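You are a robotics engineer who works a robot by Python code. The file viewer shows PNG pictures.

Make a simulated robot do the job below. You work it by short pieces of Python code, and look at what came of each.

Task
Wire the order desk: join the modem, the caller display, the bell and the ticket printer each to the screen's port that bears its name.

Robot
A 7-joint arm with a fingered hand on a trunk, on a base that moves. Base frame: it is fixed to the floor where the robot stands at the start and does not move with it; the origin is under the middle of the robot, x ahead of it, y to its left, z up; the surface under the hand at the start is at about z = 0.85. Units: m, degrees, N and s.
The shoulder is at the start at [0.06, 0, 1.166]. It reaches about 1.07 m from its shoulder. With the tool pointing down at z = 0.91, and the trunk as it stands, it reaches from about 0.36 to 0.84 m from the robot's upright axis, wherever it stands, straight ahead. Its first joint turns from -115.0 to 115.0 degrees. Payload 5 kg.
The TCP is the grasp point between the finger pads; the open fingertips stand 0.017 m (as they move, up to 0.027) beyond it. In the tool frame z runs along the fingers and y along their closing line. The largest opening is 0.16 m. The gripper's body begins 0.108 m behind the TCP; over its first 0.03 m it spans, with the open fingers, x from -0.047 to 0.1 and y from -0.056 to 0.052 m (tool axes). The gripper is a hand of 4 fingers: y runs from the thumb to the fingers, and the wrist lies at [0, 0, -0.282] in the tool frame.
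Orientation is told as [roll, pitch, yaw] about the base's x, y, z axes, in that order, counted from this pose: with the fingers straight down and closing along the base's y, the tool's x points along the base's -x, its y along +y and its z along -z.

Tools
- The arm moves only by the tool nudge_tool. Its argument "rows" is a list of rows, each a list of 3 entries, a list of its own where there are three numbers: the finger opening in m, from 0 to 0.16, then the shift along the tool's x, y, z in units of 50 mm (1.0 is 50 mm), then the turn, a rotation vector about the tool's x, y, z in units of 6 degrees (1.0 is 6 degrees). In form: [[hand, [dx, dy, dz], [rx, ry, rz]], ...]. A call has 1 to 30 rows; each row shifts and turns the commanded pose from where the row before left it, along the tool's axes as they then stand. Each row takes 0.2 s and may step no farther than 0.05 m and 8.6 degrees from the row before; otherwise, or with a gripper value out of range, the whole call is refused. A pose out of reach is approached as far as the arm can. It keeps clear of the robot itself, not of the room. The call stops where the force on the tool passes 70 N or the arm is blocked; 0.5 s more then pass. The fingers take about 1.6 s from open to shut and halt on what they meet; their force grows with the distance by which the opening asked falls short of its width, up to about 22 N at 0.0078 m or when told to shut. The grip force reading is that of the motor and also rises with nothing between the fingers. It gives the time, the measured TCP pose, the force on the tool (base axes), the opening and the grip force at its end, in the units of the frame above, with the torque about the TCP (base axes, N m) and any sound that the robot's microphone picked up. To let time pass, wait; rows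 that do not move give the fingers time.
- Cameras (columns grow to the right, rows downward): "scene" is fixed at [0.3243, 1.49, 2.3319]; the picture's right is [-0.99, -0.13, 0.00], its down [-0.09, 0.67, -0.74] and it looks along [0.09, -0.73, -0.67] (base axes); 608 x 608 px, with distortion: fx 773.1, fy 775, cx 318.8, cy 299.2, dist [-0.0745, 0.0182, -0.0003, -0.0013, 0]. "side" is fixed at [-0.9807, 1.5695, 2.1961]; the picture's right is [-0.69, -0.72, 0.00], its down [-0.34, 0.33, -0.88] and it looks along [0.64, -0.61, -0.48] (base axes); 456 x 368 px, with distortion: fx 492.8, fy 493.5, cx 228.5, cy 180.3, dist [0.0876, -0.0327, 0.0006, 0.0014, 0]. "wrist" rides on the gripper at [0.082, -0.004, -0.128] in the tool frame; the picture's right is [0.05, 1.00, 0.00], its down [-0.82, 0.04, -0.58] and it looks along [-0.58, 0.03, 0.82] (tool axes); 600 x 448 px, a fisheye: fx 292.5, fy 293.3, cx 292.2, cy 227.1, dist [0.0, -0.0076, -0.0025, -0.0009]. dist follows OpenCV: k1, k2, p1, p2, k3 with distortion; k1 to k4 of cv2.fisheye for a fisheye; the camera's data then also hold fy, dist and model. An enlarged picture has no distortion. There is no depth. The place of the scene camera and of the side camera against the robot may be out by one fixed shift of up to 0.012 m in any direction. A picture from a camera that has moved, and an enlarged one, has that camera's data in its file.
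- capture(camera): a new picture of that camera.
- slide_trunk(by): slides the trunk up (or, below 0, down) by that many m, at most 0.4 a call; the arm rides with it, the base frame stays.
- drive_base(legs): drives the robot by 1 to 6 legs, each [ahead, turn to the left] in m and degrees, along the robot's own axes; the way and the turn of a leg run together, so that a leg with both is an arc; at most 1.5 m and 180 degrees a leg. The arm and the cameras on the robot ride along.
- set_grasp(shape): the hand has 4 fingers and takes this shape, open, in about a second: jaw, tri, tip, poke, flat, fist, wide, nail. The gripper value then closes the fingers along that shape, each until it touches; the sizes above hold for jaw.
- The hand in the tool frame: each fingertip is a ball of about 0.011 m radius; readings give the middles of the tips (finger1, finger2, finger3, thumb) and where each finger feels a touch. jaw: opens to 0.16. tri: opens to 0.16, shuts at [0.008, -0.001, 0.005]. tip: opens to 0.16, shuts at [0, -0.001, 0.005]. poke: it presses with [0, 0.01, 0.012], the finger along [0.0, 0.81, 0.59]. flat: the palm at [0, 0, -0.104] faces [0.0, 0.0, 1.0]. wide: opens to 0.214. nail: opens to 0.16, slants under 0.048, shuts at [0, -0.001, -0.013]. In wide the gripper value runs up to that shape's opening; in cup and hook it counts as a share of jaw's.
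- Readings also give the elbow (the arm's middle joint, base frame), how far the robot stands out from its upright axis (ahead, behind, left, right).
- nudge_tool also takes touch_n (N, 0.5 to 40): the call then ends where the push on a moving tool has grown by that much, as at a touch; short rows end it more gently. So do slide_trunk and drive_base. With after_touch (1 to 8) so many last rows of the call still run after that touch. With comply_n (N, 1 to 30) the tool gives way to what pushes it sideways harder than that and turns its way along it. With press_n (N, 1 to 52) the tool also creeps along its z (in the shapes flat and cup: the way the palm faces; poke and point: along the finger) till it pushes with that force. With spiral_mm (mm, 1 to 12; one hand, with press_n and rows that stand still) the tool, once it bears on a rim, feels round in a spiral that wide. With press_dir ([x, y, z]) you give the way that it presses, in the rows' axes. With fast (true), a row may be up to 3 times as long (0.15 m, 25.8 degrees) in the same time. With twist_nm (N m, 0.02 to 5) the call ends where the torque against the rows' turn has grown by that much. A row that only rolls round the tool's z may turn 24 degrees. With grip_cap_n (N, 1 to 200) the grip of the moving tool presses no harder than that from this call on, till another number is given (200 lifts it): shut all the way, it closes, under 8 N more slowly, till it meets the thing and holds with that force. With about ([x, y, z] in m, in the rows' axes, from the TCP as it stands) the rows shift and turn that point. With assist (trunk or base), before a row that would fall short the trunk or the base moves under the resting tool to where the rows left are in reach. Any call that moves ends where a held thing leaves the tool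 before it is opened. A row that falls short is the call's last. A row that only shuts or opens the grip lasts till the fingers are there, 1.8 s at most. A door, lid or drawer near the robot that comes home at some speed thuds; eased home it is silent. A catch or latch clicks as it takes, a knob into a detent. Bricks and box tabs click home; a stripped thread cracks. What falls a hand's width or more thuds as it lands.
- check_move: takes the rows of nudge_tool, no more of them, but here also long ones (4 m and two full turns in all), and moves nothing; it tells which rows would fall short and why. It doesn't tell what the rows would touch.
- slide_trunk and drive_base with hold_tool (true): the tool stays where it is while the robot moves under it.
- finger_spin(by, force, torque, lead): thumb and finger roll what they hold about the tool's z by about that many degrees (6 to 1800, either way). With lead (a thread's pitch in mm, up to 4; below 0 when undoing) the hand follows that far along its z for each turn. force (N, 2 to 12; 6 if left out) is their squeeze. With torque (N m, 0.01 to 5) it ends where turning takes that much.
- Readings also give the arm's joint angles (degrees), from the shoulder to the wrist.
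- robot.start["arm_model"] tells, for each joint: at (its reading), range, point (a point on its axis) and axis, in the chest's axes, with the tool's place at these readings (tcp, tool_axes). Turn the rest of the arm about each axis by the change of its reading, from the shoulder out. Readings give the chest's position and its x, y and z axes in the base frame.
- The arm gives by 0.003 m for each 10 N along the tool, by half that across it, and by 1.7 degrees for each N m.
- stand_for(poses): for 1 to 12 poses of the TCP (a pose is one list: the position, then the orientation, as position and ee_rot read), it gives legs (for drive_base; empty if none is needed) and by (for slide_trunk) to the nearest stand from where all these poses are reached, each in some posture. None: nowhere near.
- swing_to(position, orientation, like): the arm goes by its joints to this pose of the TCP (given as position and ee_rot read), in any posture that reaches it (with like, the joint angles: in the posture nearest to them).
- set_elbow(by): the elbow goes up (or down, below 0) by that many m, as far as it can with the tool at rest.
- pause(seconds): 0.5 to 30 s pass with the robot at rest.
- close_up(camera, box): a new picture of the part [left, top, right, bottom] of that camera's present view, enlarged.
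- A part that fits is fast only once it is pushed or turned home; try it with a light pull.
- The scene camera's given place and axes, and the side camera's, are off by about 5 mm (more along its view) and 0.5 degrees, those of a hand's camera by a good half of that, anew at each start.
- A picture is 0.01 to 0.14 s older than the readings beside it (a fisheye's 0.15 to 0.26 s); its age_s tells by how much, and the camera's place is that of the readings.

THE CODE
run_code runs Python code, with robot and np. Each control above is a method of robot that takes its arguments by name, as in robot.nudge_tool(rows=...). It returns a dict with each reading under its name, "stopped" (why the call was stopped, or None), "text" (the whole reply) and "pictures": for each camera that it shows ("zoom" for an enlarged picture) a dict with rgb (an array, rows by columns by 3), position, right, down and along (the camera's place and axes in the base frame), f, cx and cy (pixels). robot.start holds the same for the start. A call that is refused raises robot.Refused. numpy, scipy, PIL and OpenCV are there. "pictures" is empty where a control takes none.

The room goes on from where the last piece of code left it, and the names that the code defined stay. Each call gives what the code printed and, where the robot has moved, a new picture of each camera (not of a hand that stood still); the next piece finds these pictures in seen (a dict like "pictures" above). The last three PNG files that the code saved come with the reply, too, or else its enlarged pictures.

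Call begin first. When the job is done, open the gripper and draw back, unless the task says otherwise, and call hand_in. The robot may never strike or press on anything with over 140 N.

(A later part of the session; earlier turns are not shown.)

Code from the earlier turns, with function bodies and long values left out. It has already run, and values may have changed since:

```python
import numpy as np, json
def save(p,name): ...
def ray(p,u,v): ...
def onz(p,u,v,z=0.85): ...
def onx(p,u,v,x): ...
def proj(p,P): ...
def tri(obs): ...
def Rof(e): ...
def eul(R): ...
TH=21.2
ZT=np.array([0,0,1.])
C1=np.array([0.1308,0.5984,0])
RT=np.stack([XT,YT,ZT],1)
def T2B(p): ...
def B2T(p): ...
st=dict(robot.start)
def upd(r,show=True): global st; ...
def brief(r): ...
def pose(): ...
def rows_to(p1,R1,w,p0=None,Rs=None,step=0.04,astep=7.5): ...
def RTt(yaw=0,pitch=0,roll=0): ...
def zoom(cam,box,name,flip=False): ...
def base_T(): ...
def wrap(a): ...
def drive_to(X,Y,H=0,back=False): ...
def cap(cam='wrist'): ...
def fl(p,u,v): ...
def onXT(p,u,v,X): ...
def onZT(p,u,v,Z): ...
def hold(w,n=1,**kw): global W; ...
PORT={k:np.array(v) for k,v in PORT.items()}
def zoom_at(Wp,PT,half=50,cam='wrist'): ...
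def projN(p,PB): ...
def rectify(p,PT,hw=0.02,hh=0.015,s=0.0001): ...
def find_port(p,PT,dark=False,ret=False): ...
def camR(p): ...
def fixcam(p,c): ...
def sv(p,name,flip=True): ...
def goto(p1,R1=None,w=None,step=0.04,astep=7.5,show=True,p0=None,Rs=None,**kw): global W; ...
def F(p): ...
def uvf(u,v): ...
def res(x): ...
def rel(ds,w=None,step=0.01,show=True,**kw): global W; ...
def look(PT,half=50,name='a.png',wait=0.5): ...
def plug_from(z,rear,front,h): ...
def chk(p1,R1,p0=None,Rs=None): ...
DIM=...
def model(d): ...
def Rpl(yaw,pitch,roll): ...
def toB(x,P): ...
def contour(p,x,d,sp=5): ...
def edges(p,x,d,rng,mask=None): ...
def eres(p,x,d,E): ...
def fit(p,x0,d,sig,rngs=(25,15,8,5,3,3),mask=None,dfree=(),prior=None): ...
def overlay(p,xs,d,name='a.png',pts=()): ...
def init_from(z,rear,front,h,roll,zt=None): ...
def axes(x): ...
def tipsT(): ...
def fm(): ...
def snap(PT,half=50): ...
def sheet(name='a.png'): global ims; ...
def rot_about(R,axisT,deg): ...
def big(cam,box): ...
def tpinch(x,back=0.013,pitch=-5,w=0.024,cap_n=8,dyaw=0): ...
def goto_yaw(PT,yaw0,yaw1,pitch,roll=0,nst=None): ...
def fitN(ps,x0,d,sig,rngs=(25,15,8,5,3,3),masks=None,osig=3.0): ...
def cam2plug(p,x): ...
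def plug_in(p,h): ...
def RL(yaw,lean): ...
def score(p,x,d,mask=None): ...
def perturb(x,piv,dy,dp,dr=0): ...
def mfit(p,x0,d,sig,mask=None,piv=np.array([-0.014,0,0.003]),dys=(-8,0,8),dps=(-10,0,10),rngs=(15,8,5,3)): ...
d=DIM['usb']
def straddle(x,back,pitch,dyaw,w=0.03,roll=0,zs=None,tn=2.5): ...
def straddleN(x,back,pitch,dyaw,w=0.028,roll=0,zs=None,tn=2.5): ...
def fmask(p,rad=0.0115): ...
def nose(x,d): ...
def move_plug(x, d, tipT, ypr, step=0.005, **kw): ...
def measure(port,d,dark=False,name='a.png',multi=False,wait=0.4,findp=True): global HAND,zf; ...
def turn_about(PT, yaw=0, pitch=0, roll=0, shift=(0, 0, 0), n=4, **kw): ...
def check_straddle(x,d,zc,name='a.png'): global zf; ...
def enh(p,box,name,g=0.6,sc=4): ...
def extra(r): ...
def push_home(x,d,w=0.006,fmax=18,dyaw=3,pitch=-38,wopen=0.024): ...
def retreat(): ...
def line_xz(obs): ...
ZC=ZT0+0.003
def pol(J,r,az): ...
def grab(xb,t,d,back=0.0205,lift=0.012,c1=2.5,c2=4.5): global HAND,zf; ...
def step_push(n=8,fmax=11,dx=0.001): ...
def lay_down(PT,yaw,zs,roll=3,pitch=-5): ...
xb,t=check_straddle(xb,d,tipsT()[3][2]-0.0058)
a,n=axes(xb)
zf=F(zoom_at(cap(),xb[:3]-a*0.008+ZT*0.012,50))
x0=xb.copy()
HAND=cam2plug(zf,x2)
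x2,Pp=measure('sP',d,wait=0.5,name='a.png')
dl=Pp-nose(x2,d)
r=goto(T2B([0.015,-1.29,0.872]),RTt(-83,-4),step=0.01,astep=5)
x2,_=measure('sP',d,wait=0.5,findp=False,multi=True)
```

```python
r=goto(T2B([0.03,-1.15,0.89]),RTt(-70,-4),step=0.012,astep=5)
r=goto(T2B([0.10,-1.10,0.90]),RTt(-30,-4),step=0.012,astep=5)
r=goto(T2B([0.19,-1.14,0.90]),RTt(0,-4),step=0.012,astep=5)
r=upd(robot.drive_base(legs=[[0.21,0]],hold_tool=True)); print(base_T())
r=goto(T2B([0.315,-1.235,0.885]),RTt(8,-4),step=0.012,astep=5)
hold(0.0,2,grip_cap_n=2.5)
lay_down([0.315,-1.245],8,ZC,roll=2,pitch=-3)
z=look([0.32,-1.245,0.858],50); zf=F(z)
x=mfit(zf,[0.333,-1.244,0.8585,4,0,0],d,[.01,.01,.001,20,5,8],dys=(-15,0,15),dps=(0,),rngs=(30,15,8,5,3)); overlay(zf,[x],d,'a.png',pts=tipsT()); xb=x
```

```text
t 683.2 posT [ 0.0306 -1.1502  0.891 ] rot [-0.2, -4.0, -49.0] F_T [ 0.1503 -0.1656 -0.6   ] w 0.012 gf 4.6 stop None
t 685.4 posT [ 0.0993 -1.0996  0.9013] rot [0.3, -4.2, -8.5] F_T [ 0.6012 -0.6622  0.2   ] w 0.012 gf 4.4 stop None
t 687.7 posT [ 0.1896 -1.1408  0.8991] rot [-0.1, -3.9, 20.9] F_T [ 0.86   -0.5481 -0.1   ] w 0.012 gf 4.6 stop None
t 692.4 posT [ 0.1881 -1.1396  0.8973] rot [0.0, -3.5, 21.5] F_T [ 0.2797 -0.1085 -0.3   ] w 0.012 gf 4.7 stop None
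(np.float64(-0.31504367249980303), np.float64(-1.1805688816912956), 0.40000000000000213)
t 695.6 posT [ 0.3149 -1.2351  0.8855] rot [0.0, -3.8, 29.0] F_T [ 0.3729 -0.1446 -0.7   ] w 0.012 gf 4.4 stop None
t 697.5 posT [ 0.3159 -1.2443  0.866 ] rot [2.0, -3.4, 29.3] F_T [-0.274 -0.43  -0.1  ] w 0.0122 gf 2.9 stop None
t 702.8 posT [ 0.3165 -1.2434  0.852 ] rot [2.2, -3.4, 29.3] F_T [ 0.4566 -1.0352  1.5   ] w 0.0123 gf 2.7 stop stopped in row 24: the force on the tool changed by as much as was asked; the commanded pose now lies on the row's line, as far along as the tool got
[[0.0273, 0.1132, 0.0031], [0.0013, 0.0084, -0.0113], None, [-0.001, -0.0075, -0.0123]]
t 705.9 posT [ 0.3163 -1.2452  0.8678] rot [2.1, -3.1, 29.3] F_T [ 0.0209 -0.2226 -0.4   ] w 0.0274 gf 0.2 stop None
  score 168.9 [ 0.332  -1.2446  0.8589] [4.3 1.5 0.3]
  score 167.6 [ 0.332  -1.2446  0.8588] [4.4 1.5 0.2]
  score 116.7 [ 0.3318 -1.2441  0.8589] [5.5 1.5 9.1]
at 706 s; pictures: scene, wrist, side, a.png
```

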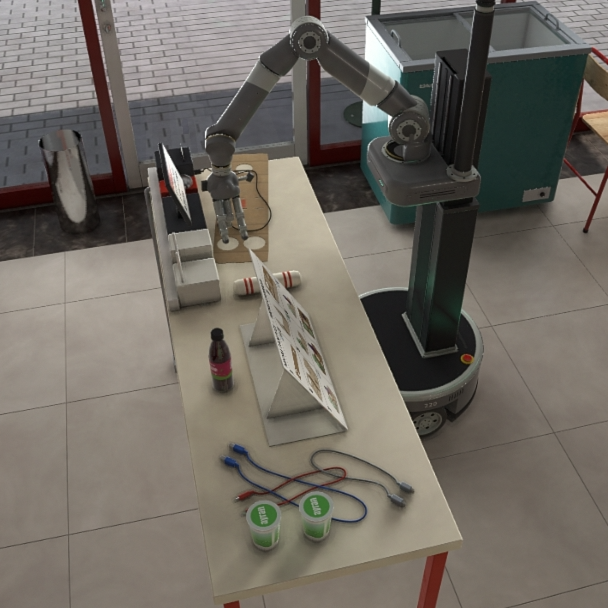

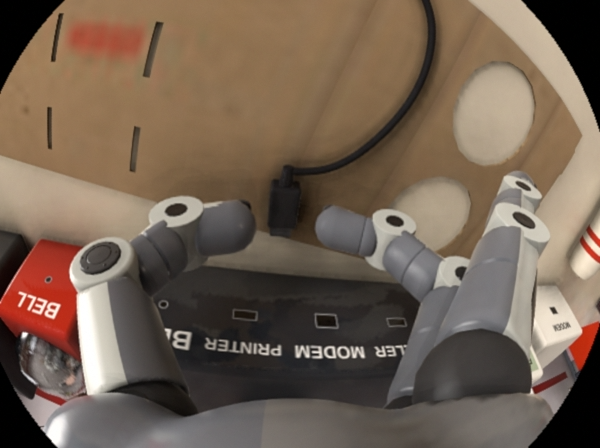

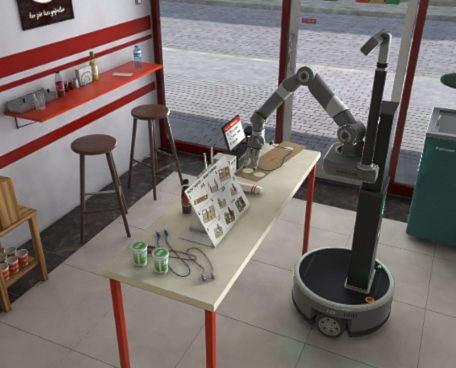

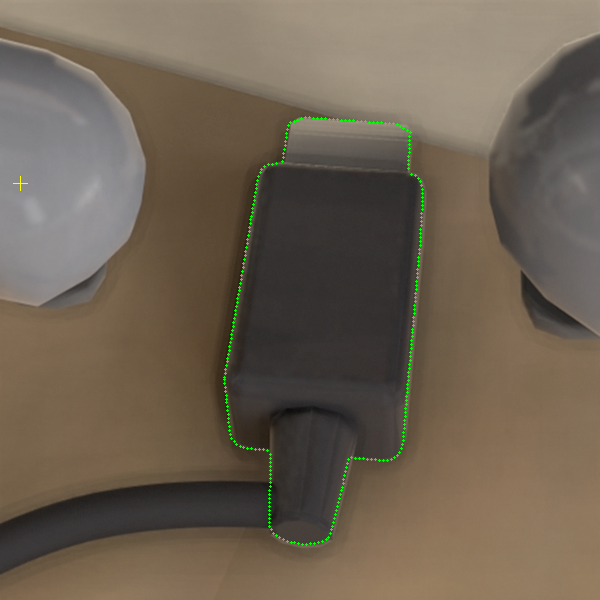

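```python
pc=straddleN(xb,0.012,-3,0,roll=2,tn=2,zs=ZC)
hold(0.0,3,grip_cap_n=2.5); print(st['width'],st.get('touch'))
rel([0,0,0.012],step=0.006)
goto(T2B([0.275,-1.235,0.868]),RTt(-20,-3,2),step=0.008)
lay_down([0.262,-1.235],-55,ZC,roll=2,pitch=-3)
z=look([0.262,-1.235,0.858],50); zf=F(z)
x=mfit(zf,[0.269,-1.245,0.8585,-55,0,0],d,[.01,.01,.001,20,5,8],dys=(-15,0,15),dps=(0,),rngs=(30,15,8,5,3)); overlay(zf,[x],d,'a.png',pts=tipsT()); xb=x
```

```text
t 712.1 posT [ 0.3227 -1.2448  0.8521] rot [2.1, -3.0, 25.6] F_T [-0.6831 -0.3786  1.2   ] w 0.0274 gf 0.0 stop stopped in row 15: the force on the tool changed by as much as was asked; the commanded pose now lies on the row's line, as far along as the tool got
[None, None, None, [0.0007, -0.0262, -0.0012]]
0.0126 [[0.0309, 0.1143, 0.003], [0.0003, 0.0056, -0.0119], None, [0.0006, -0.01, -0.0129]]
t 714.5 posT [ 0.3224 -1.245   0.8642] rot [1.9, -2.8, 25.6] F_T [0.2322 0.8753 0.4   ] w 0.0126 gf 2.5 stop None
t 716.3 posT [ 0.2745 -1.2339  0.8677] rot [2.0, -3.3, 1.0] F_T [-0.3938  0.3673  0.4   ] w 0.0126 gf 2.3 stop None
t 718.4 posT [ 0.2591 -1.2321  0.8656] rot [2.0, -2.7, -32.4] F_T [-5.7957  1.9262  0.1   ] w 0.0126 gf 2.5 stop None
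t 719.9 posT [ 0.2605 -1.234   0.8646] rot [2.3, -2.8, -32.8] F_T [-6.3228  0.8436  0.4   ] w 0.0126 gf 2.8 stop stopped in row 5: the force on the tool changed by as much as was asked; the commanded pose now lies on the row's line, as far along as the tool got
[None, [0.0, 0.0059, -0.0119], [-0.0375, 0.1195, 0.0033], [0.0004, -0.0101, -0.0135]]
t 724.2 posT [ 0.2531 -1.2361  0.8758] rot [0.7, -2.3, -32.0] F_T [-18.1696   0.7192  -6.4   ] w 0.0276 gf 0.1 stop None
  score 40.8 [ 0.2702 -1.2451  0.8582] [-41.2   5.4   4.1]
  score 28.1 [ 0.268  -1.2437  0.8583] [-51.3   0.1  -6.7]
  score 17.1 [ 0.2665 -1.2423  0.8586] [-67.5   1.4  -1.8]
at 725 s; pictures: scene, wrist, side, a.png
```

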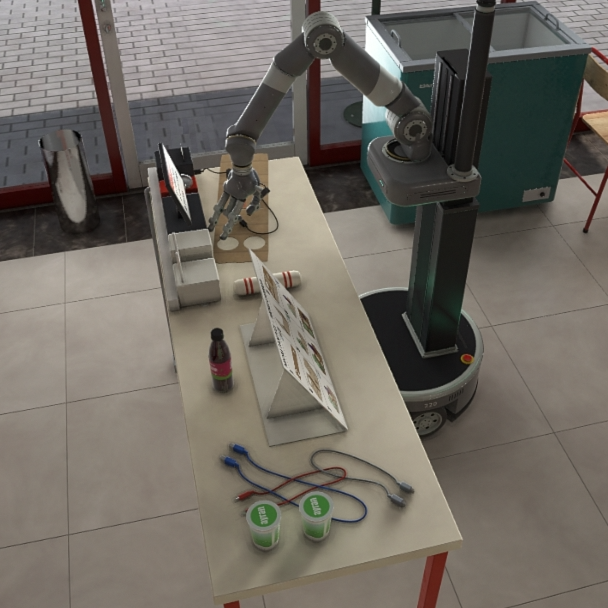

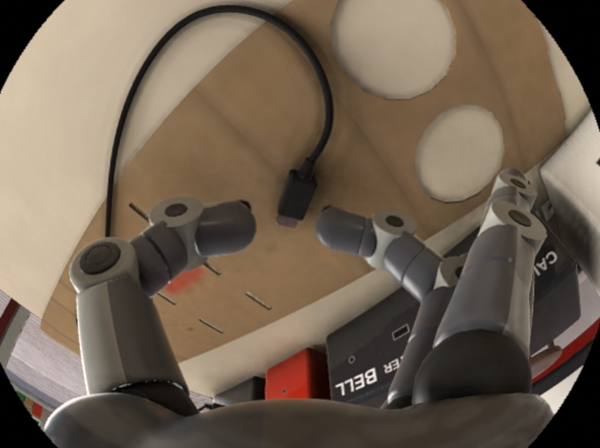

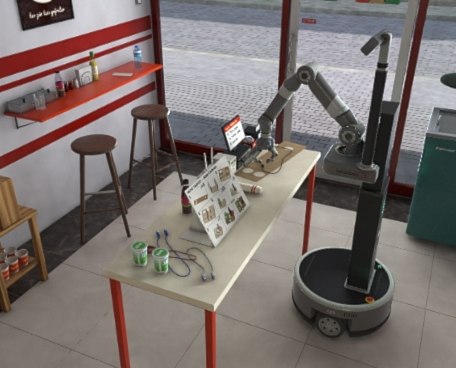

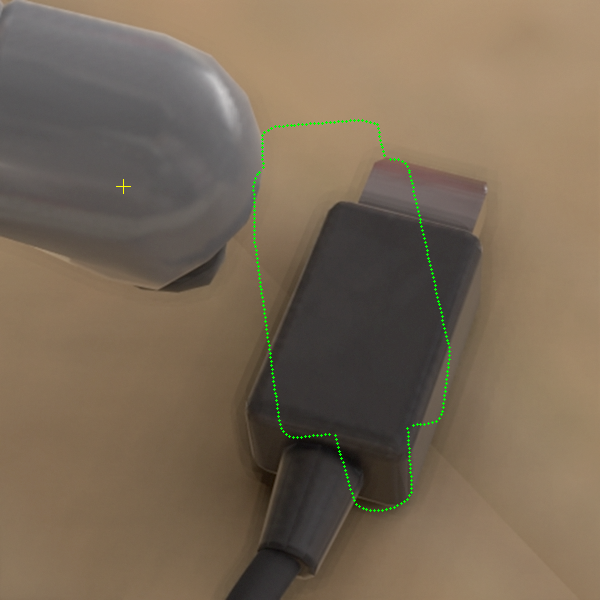

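```python
rel([-0.03,0,0.005]); fm()
HPTS=np.array([[sx*0.042,y,z] for sx in(1,-1) for y,z in((0.135,-0.015),(0.12,0.005),(0.11,-0.04),(0.075,-0.07),(0.05,-0.11))]+[[sx*0.014,y,z] for sx in(1,-1) for y,z in((-0.085,-0.05),(-0.06,-0.01),(0,0.017))]+[[-0.05,sy*0.056,z] for sy in(1,-1) for z in(-0.108,-0.167)]+[[0.1,sy*0.02,z] for sy in(1,-1) for z in(-0.108,-0.14)])
def clearance(PB,R):
    Q=(PB+HPTS@R.T-C1)@RT; c=1.0
    for q in Q:
        if -1.60<q[1]<-0.87 and q[2]<0.965: c=min(c,0.378-q[0])
        if -1.36<q[1]<-1.11 and 0.96<q[2]<1.13: c=min(c,0.400+0.25*max(0,q[2]-0.968)-q[0])
    return c
_goto=goto
def goto(p1,R1=None,force=False,**kw):
    R=pose()[1] if R1 is None else R1
    c=clearance(np.array(p1,float),R)
    if c<0.002 and not force: raise RuntimeError('clearance %.4f'%c)
    return _goto(p1,R1,**kw)
goto(T2B([0.245,-1.24,0.875]),RTt(-35,-3,2),step=0.01)
z=look([0.255,-1.235,0.858],50); zf=F(z)
x=mfit(zf,[0.262,-1.247,0.8585,-68,0,0],d,[.01,.01,.001,20,5,8],dys=(-15,0,15),dps=(0,),rngs=(50,30,15,8,5,3)); overlay(zf,[x],d,'a.png',pts=tipsT()); xb=x
```

```text
t 726.2 posT [ 0.2335 -1.2353  0.8849] rot [2.1, -2.8, -33.5] F_T [ 0.4871 -0.4034  0.8   ] w 0.0276 gf 0.1 stop None
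   F [-0.9 -0.4  0.6] touch None w 0.0276 f2 [ 0.252  -1.2203  0.8969]
t 728.0 posT [ 0.2449 -1.2403  0.8739] rot [2.0, -2.8, -13.8] F_T [-0.3577  0.4605  0.3   ] w 0.0276 gf 0.0 stop None
  score 137.5 [ 0.2618 -1.2454  0.8574] [-67.5   1.8   1.2]
  score 137.3 [ 0.2618 -1.2454  0.8574] [-67.5   1.8   1.3]
  score 136.7 [ 0.2618 -1.2454  0.8574] [-67.5   1.8   1.2]
at 728 s; pictures: scene, wrist, side, a.png
```

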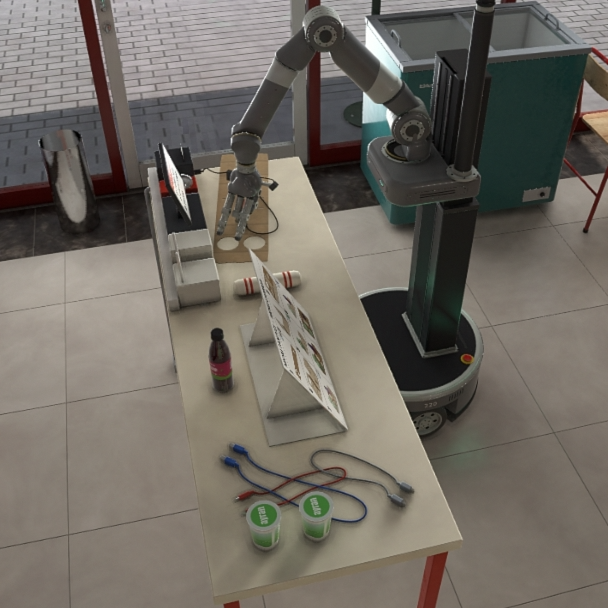

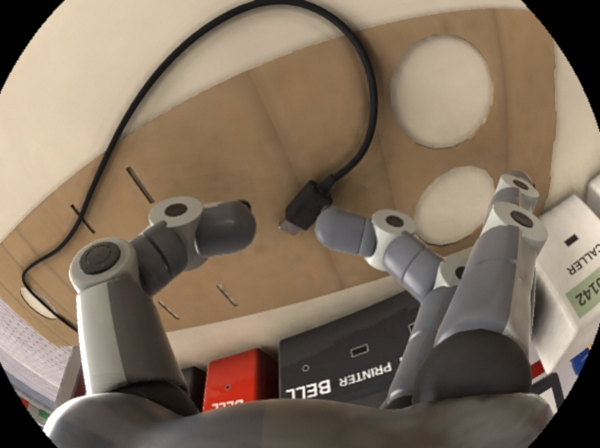

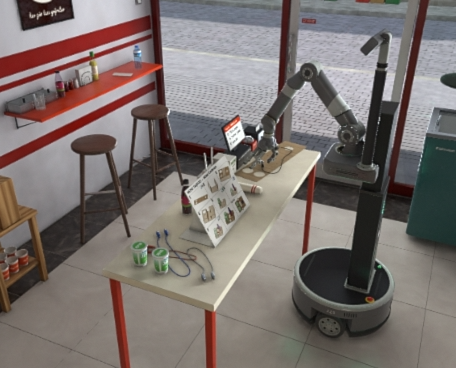

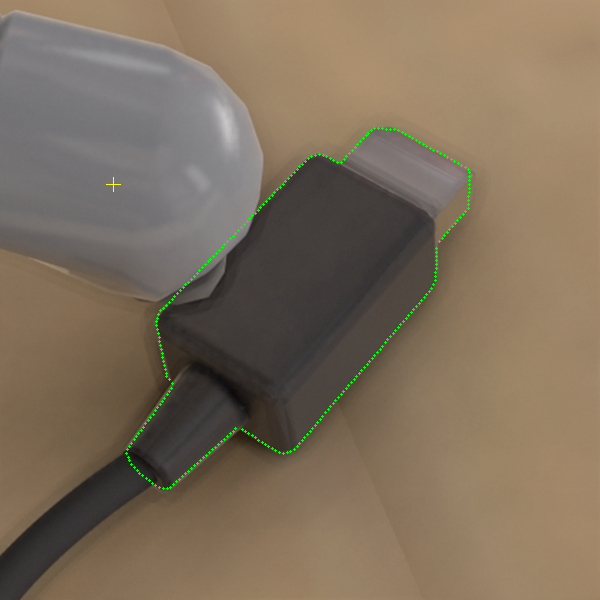

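```python
J=xb[:3]-Rpl(*xb[3:])[:,0]*(d['L']+d['Lr'])
def thp(th,off=0.020):
    a=np.array([np.cos(np.radians(th)),np.sin(np.radians(th)),0]); n=np.array([-a[1],a[0],0]); p=J+0.031*a-off*n; p[2]=ZC+0.0165; return p
Rg=RTt(-8,-2,6); TT=np.array([0,-0.038,-0.0135])
rel([0,0,0.006]); hold(0.05,2)
goto(T2B(thp(-68,0.024)+ZT*0.018)-Rg@TT,Rg,step=0.01)
r=goto(T2B(thp(-68,0.024))-Rg@TT,Rg,step=0.003,touch_n=2.5); print(r.get('touch'))
path=[thp(-68,0.024),thp(-66),thp(-57),thp(-48),thp(-40)]
rel(np.diff(path,axis=0),step=0.003); rel([[-0.003,-0.004,0],[0,0,0.018]])
goto(T2B([0.255,-1.228,0.875]),RTt(-27,-3,1),w=0.028,step=0.01)
z=look([0.265,-1.228,0.858],50); zf=F(z)
x=mfit(zf,[0.275,-1.235,0.858,-40,0,0],d,[.01,.01,.001,20,5,8],dys=(-15,0,15),dps=(0,),rngs=(50,30,15,8,5,3)); overlay(zf,[x],d,'a.png',pts=tipsT()); xb=x
```

```text
t 729.1 posT [ 0.2447 -1.2388  0.8783] rot [2.0, -2.8, -14.1] F_T [ 0.5023 -0.0876  0.4   ] w 0.0276 gf 0.1 stop None
t 731.3 posT [ 0.2429 -1.2108  0.8824] rot [5.8, -2.6, 13.3] F_T [-0.0667 -0.725   0.2   ] w 0.0499 gf 0.2 stop None
t 733.2 posT [ 0.2429 -1.2138  0.8604] rot [6.0, -1.9, 13.2] F_T [0.3882 0.1712 0.1   ] w 0.0499 gf 0.0 stop None
None
t 735.2 posT [ 0.2653 -1.21    0.8596] rot [6.0, -1.9, 13.1] F_T [-0.2113 -1.0979  0.4   ] w 0.0499 gf 0.0 stop None
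t 736.2 posT [ 0.2607 -1.2148  0.8787] rot [5.9, -1.5, 13.2] F_T [-0.647  -0.2853 -0.5   ] w 0.0499 gf 0.0 stop None
t 737.2 posT [ 0.2561 -1.229   0.8743] rot [1.2, -3.1, -5.8] F_T [ 0.4187  0.8029 -0.3   ] w 0.0317 gf 2.1 stop None
  score 129.1 [ 0.2775 -1.2374  0.8573] [-40.9   1.1   0.9]
  score 127.9 [ 0.2775 -1.2374  0.8573] [-40.9   1.1   1.2]
  score 65.6 [ 0.2724 -1.2332  0.8578] [-40.9   0.3   1. ]
at 738 s; pictures: scene, wrist, side, a.png
```

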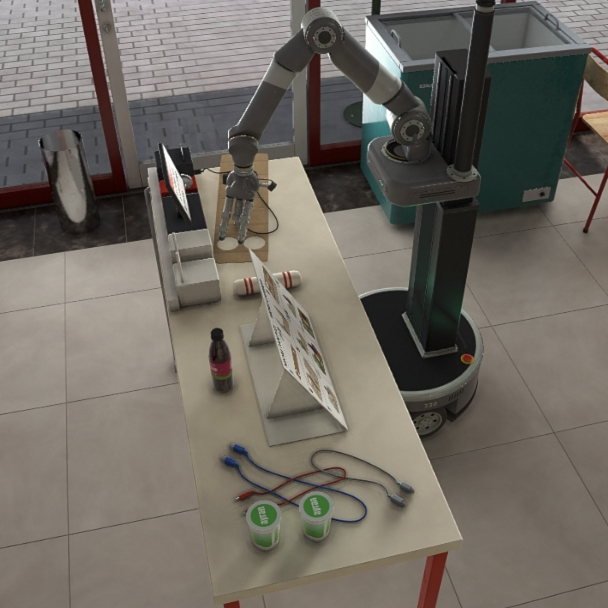

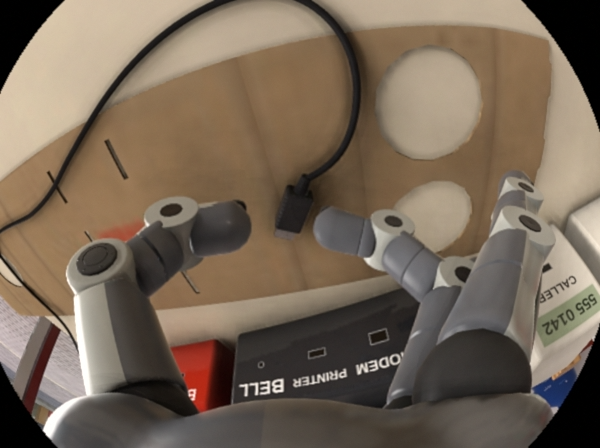

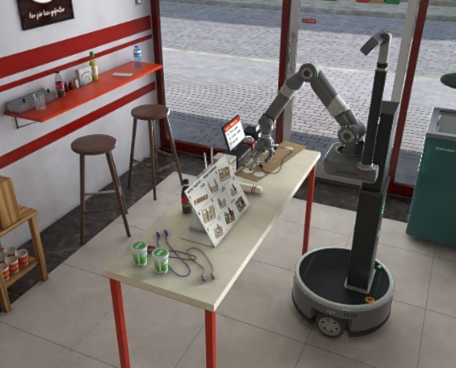

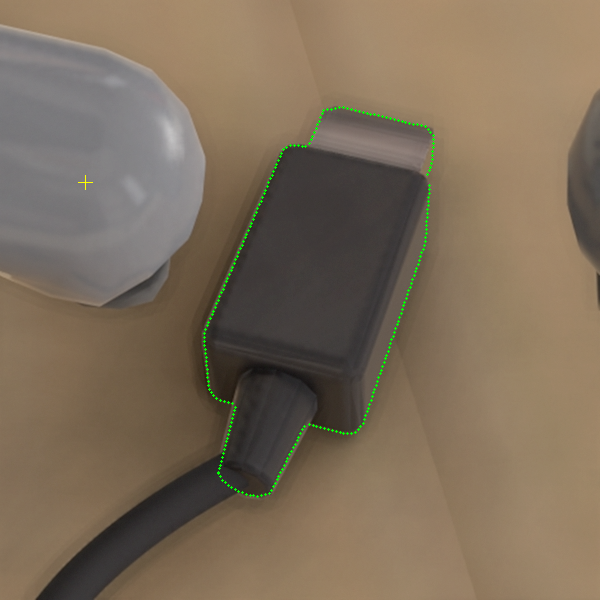

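```python
z=look(xb[:3],70)
sv(cap('scene'),'b.png')
```

```text
at 738 s; pictures: scene, wrist, side, a.png, b.png
```

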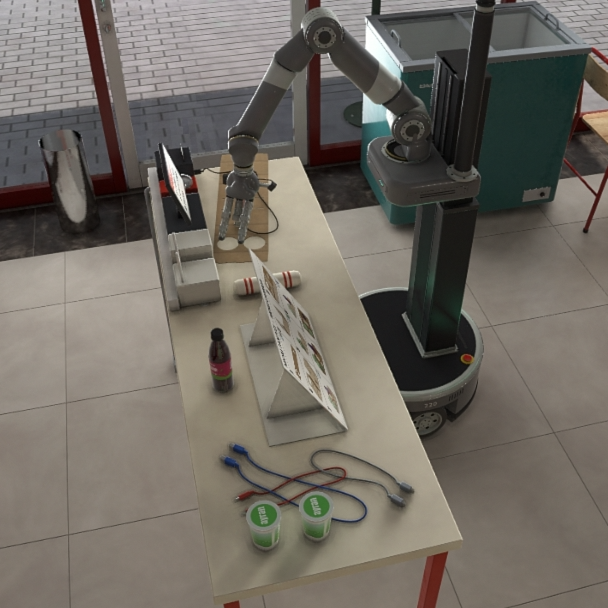

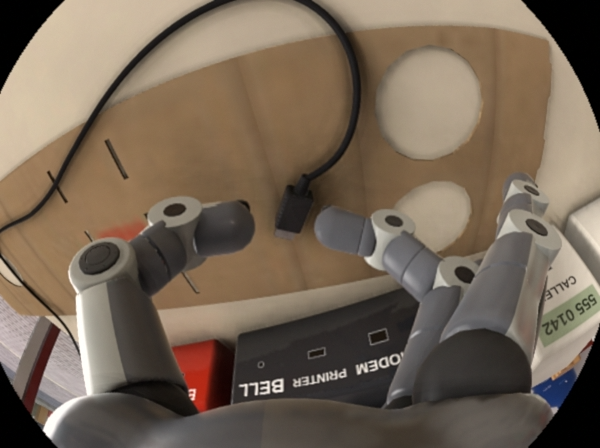

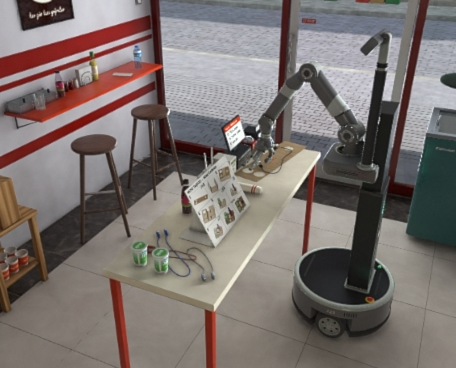

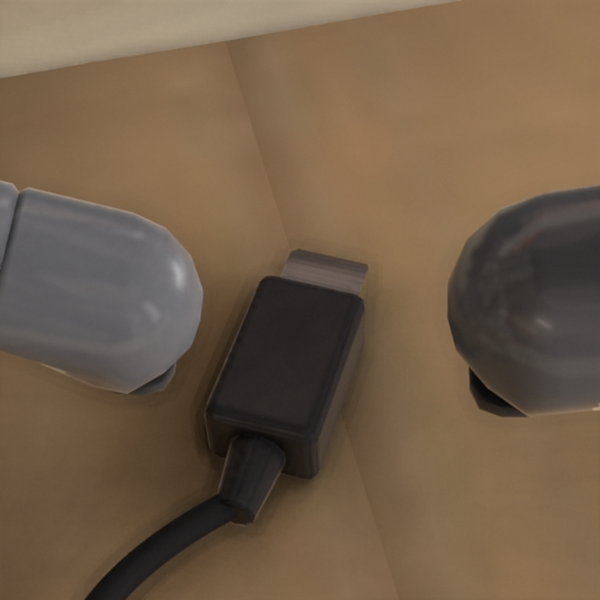

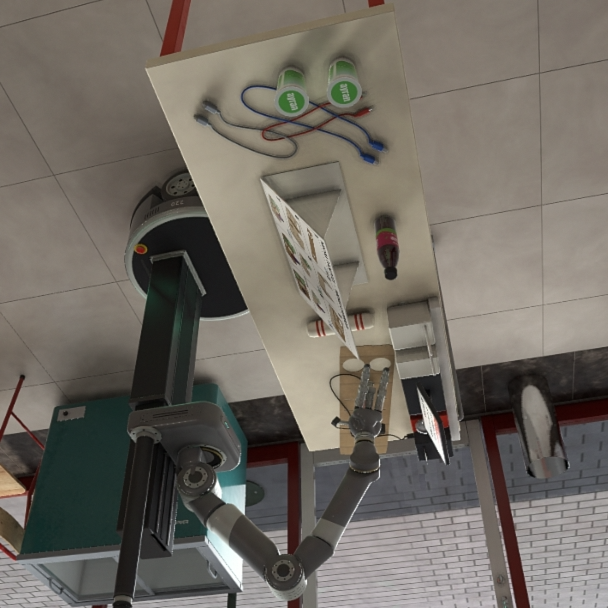

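```python
d=DIM['usb']
pc=straddleN(xb,0.0215,-4,13,roll=1,tn=2,zs=ZC)
print(tipsT())
xb,t=check_straddle(xb,d,tipsT()[3][2]-0.0058)
```

```text
t 743.5 posT [ 0.2649 -1.2245  0.8517] rot [0.8, -4.1, -7.1] F_T [-0.0153 -0.3159  0.5   ] w 0.0285 gf 0.1 stop stopped in row 15: the force on the tool changed by as much as was asked; the commanded pose now lies on the row's line, as far along as the tool got
[None, None, None, [0.0063, -0.0218, -0.0027]]
[[ 0.2962 -1.1001  0.8662]
 [ 0.2756 -1.2038  0.8639]
 [ 0.3498 -1.129   0.8704]
 [ 0.2511 -1.2485  0.8656]]
fit [ 0.2751 -1.2359  0.8591] [-40.9   2.8   0.4] n 220 med 0.43 {}
tips in plug yaw frame [-0.0206  0.0245  0.0048] [-0.0099 -0.0253  0.0065] mid [-0.0152 -0.0004  0.0057]
at 744 s; pictures: scene, wrist, side, a.png
```

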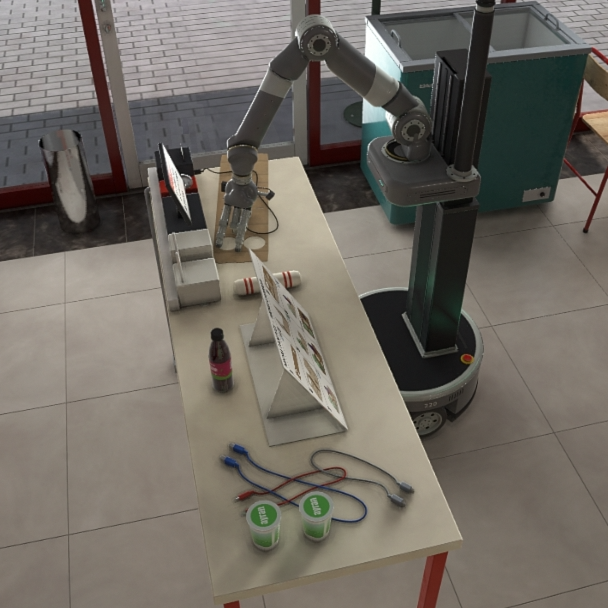

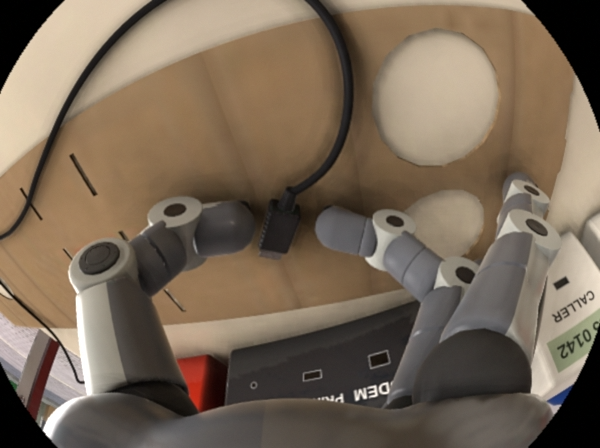

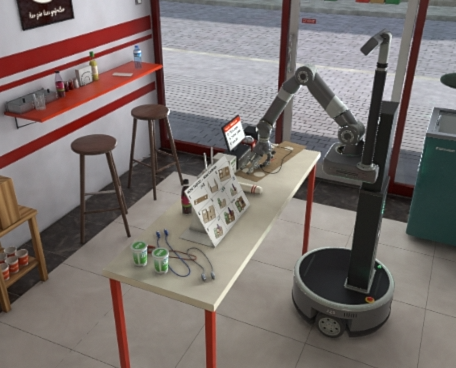

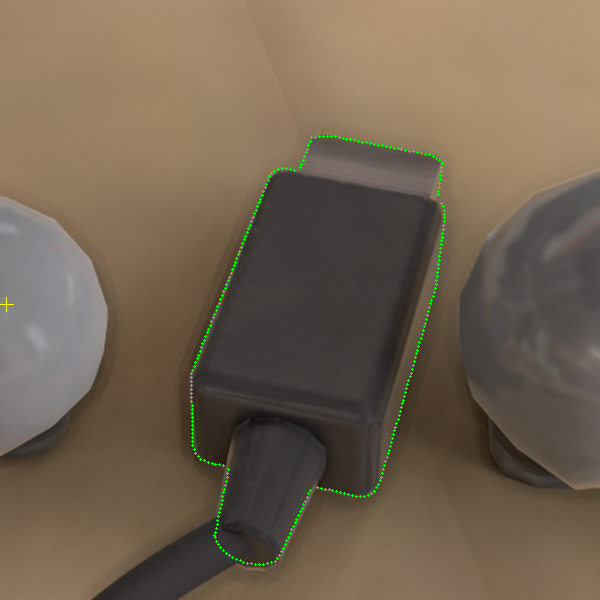

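```python
a,n=axes(xb); mid=(t[1]+t[3])/2
rel([ZT*0.001,a*(-0.0215-mid[0])+n*(0.0003-mid[1]),-ZT*0.0017],show=False); fm()
hold(0.019,2); print(st['width'],st.get('touch'))
xb,t=check_straddle(xb,d,xb[2])
```

```text
F [0.3 0.5 2.2] touch [None, [0.0063, 0.0171, -0.0013], None, [0.0044, -0.0223, -0.0019]] w 0.0277 f2 [ 0.2715 -1.1977  0.864 ]
0.0215 [[0.0311, 0.1185, 0.0001], None, None, None]
fit [ 0.2761 -1.2361  0.859 ] [-45.4   1.3   0.6] n 178 med 0.51 {}
tips in plug yaw frame [-0.0305  0.0204  0.0046] [-0.0188 -0.0205  0.0055] mid [-0.0246 -0.0001  0.0051]
at 748 s; pictures: scene, wrist, side, a.png
```

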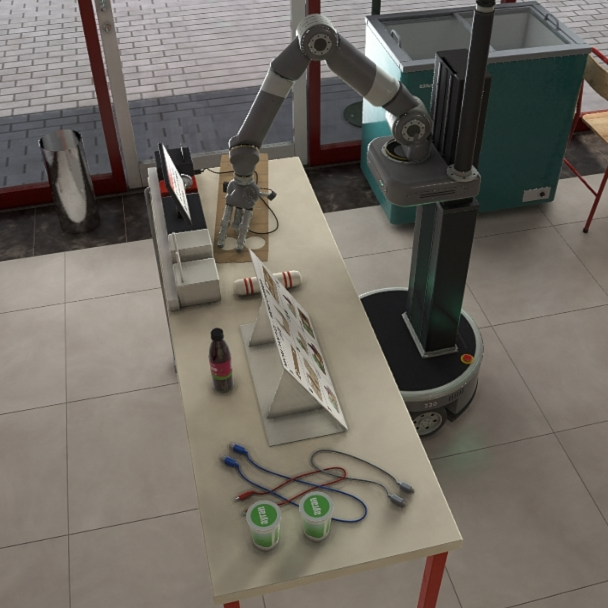

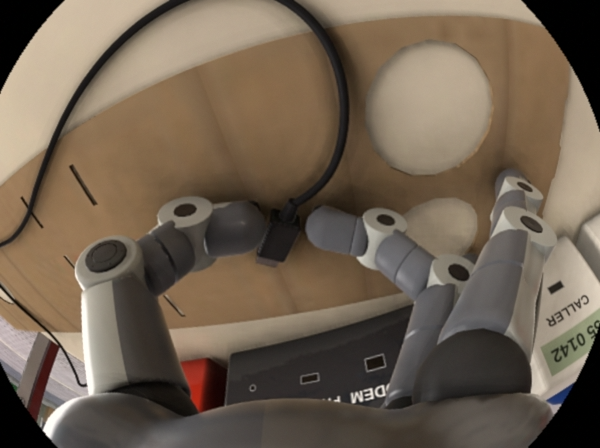

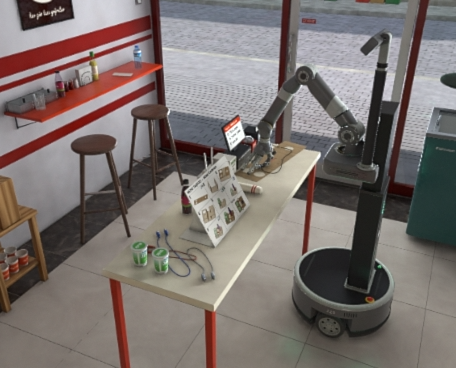

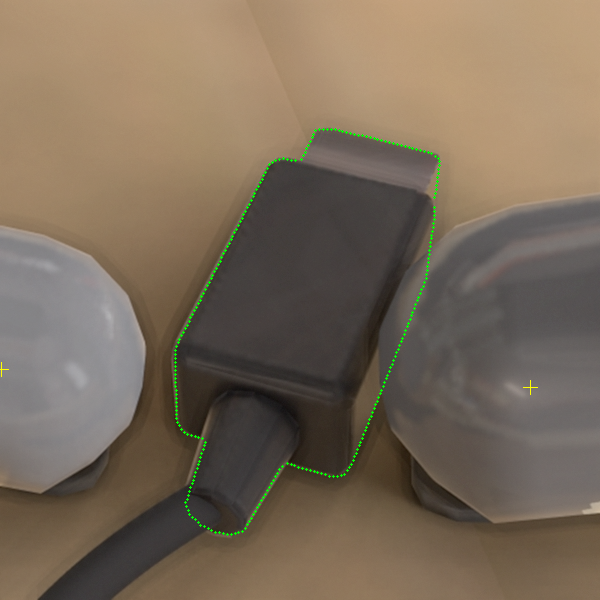

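```python
a,n=axes(xb)
rel([ZT*0.0005,a*0.0016-n*0.0002,-ZT*0.0003],show=False); fm()
hold(0.0155,2); print(st['width'],st.get('touch'))
r=hold(0.0,3,grip_cap_n=2.5); brief(r); print(st.get('touch'))
xb,t=check_straddle(xb,d,xb[2])
```

```text
F [ 0.1 -0.   1.9] touch [None, [0.0055, 0.0134, -0.0022], None, [0.004, -0.0165, -0.002]] w 0.0191 f2 [ 0.2706 -1.2006  0.8642]
0.0177 [[0.0308, 0.1194, -0.0004], [-0.0006, 0.0081, -0.0122], None, [-0.0005, -0.0149, -0.0059]]
t 751.2 posT [ 0.2624 -1.2188  0.8515] rot [1.4, -4.0, -7.2] F_T [-0.369   1.5375  3.2   ] w 0.0153 gf 2.8 stop None
[[0.031, 0.1178, -0.0005], [-0.0003, 0.0079, -0.0127], None, [-0.0033, -0.0097, -0.0127]]
fit [ 0.2763 -1.2354  0.8587] [-44.    2.4   0.2] n 157 med 0.43 {}
tips in plug yaw frame [-0.0268  0.018   0.0047] [-0.0177 -0.0191  0.0057] mid [-0.0223 -0.0005  0.0052]
at 752 s; pictures: scene, wrist, side, a.png
```

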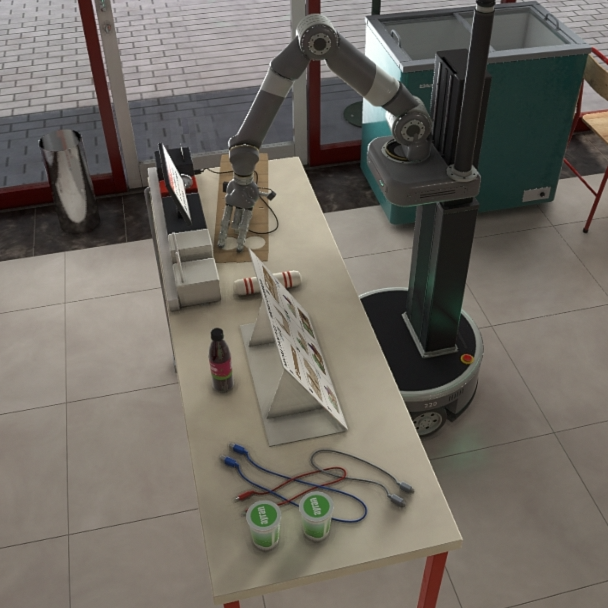

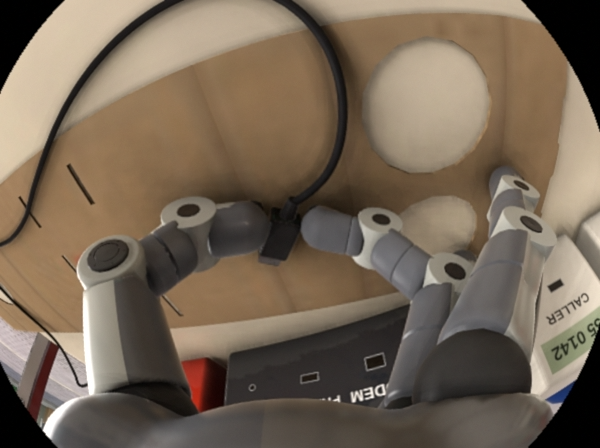

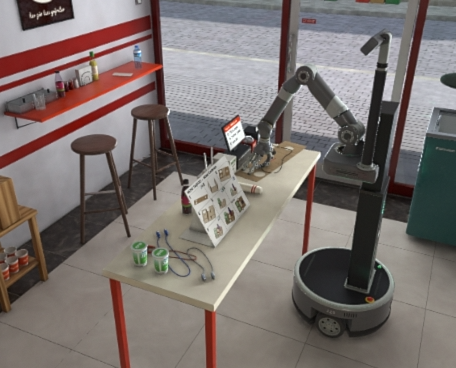

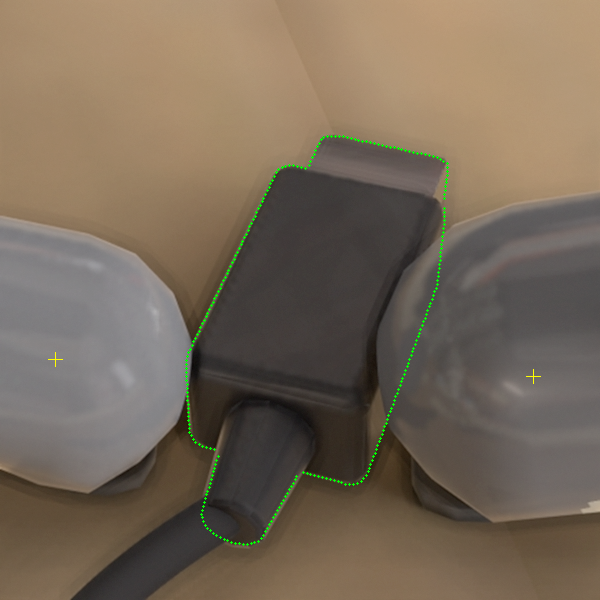

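```python
def lift_fit(xb,d,lift=0.012,c2=4.5,back=0.0215):
    global HAND,zf
    a,n=axes(xb)
    r=rel([0,0,lift],step=0.006)
    if r['stopped']: return None
    hold(0.0,2,grip_cap_n=c2); print(st.get('touch'),st['width'])
    z=look(xb[:3]-a*0.008+ZT*lift,50); zf=F(z)
    x0=xb.copy(); x0[2]+=lift; x0[5]*=0.7; x0[3]+=2
    x2=mfit(zf,x0,d,[.003,.003,.003,8,8,8],mask=fmask(zf),dys=(-4,3),dps=(-8,0,8),rngs=(25,15,8,5,3),piv=np.array([-back,0,.003]))
    overlay(zf,[x2],d,'a.png',pts=tipsT()); print((tipsT()-x2[:3])@Rpl(*x2[3:]), np.round(eul(pose()[1])-[0,0,TH],1)); HAND=cam2plug(zf,x2)
    return x2
x2=lift_fit(xb,d)
```

```text
t 752.5 posT [ 0.2621 -1.2201  0.8618] rot [0.8, -4.3, -7.1] F_T [ 0.1141 -0.2588 -0.4   ] w 0.0152 gf 2.6 stop None
[None, [0.0012, 0.0075, -0.0121], None, [-0.0032, -0.0091, -0.0136]] 0.0141
  score 121.7 [ 0.2777 -1.2362  0.868 ] [-43.    2.8   1.3]
  score 121.0 [ 0.2778 -1.2362  0.868 ] [-43.    2.8   1.3]
  score 121.0 [ 0.2779 -1.2363  0.8679] [-43.    2.7   1.2]
[[-0.0792  0.1008 -0.0094]
 [-0.0276  0.0177  0.0036]
 [-0.0212  0.1169 -0.0023]
 [-0.0185 -0.0177  0.0071]] [  0.7  -4.3 -28.3]
at 754 s; pictures: scene, wrist, side, a.png
```

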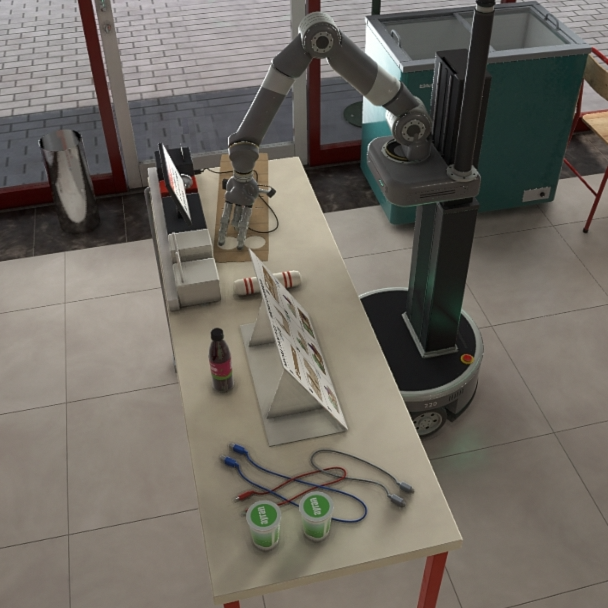

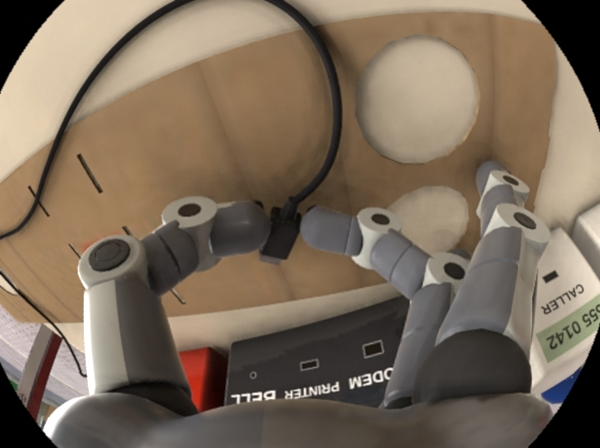

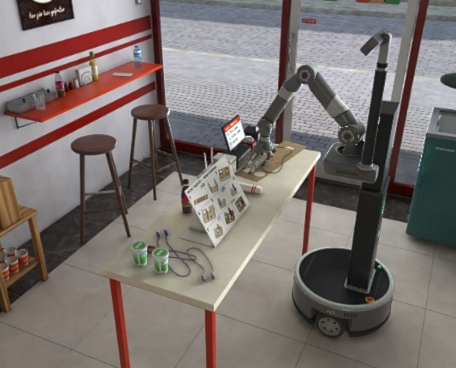

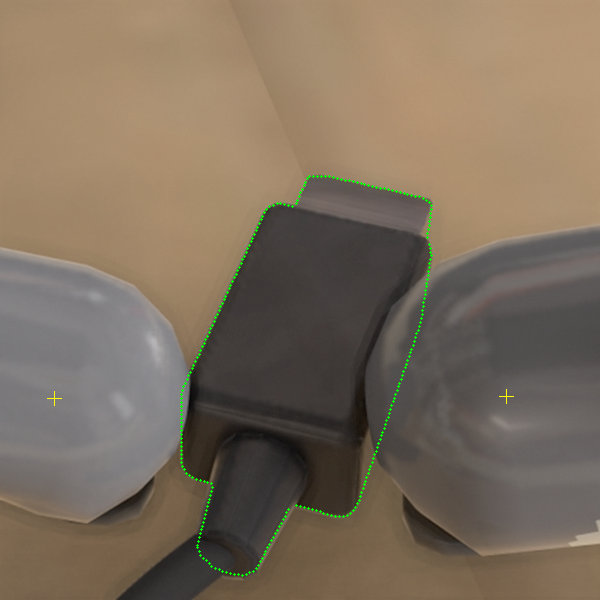

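```python
r=move_plug(x2,d,[0.335,-1.255,0.885],(-15,0,0),step=0.008)
x2=plug_in(F(cap()),HAND) if False else x2
upd(robot.pause(seconds=0.5),False); x2=plug_in(F(cap()),HAND)
r=move_plug(x2,d,PORT['sP']+[-0.010,0,0],(1,0,0),step=0.008)
x2,P=measure('sP',d,multi=True,wait=0.5)
```

```text
t 756.0 posT [ 0.3014 -1.2441  0.8777] rot [-1.1, -6.9, 21.2] F_T [-0.0723 -0.1865  0.1   ] w 0.0141 gf 3.1 stop None
t 758.1 posT [ 0.3373 -1.2588  0.8813] rot [-1.2, -6.5, 37.4] F_T [-0.3938  0.3673 -0.7   ] w 0.0141 gf 2.9 stop None
  score 98.8 [ 0.3595 -1.2591  0.8892] [ 1.   0.2 -0.4]
  score 98.6 [ 0.3595 -1.2591  0.8891] [ 1.   0.2 -0.4]
  score 97.9 [ 0.3596 -1.2591  0.8891] [ 0.9  0.  -0.4]
port [ 0.3785 -1.2583  0.8899] [ 69. 145.] 89.2
nose [ 0.3691 -1.259   0.8891] f3 front 0.3451 hand [-1.2 -6.6 16.1]
at 759 s; pictures: scene, wrist, side, a.png
```

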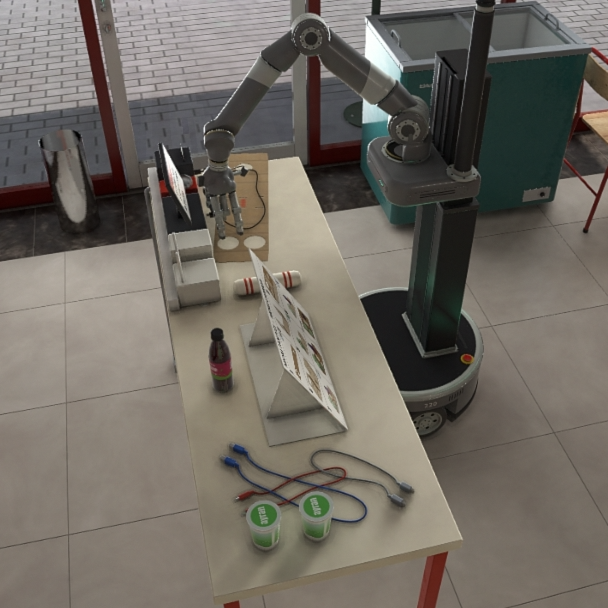

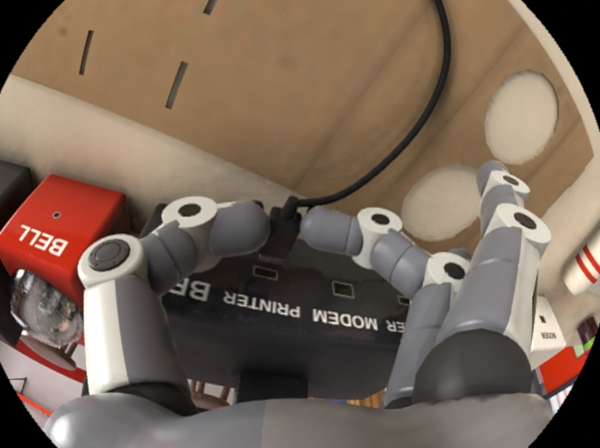

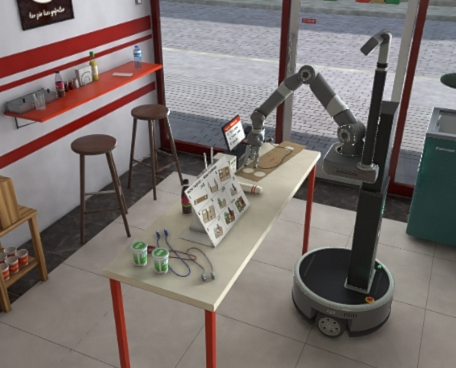

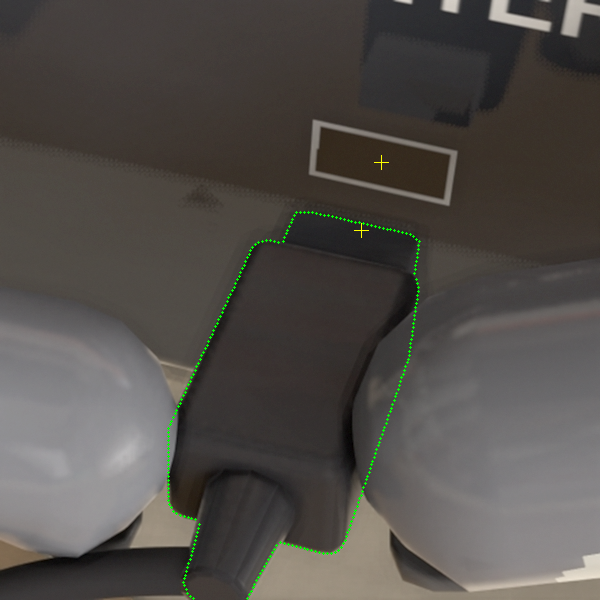

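```python
e=P+[0,0,-0.0004]-nose(x2,d)
r=rel([0.006,e[1],e[2]],step=0.003)
x2,P=measure('sP',d,wait=0.5,findp=False)
```

```text
t 759.4 posT [ 0.3427 -1.2586  0.8824] rot [-1.2, -6.6, 37.3] F_T [-0.3159  0.0153 -0.2   ] w 0.0141 gf 3.1 stop None
fit [ 0.3648 -1.2583  0.889 ] [ 0.9 -1.2 -0.6] n 141 med 0.38 {}
nose [ 0.3744 -1.2581  0.8892] f3 front 0.3504 hand [-1.2 -6.6 16.1]
at 760 s; pictures: scene, wrist, side, a.png
```

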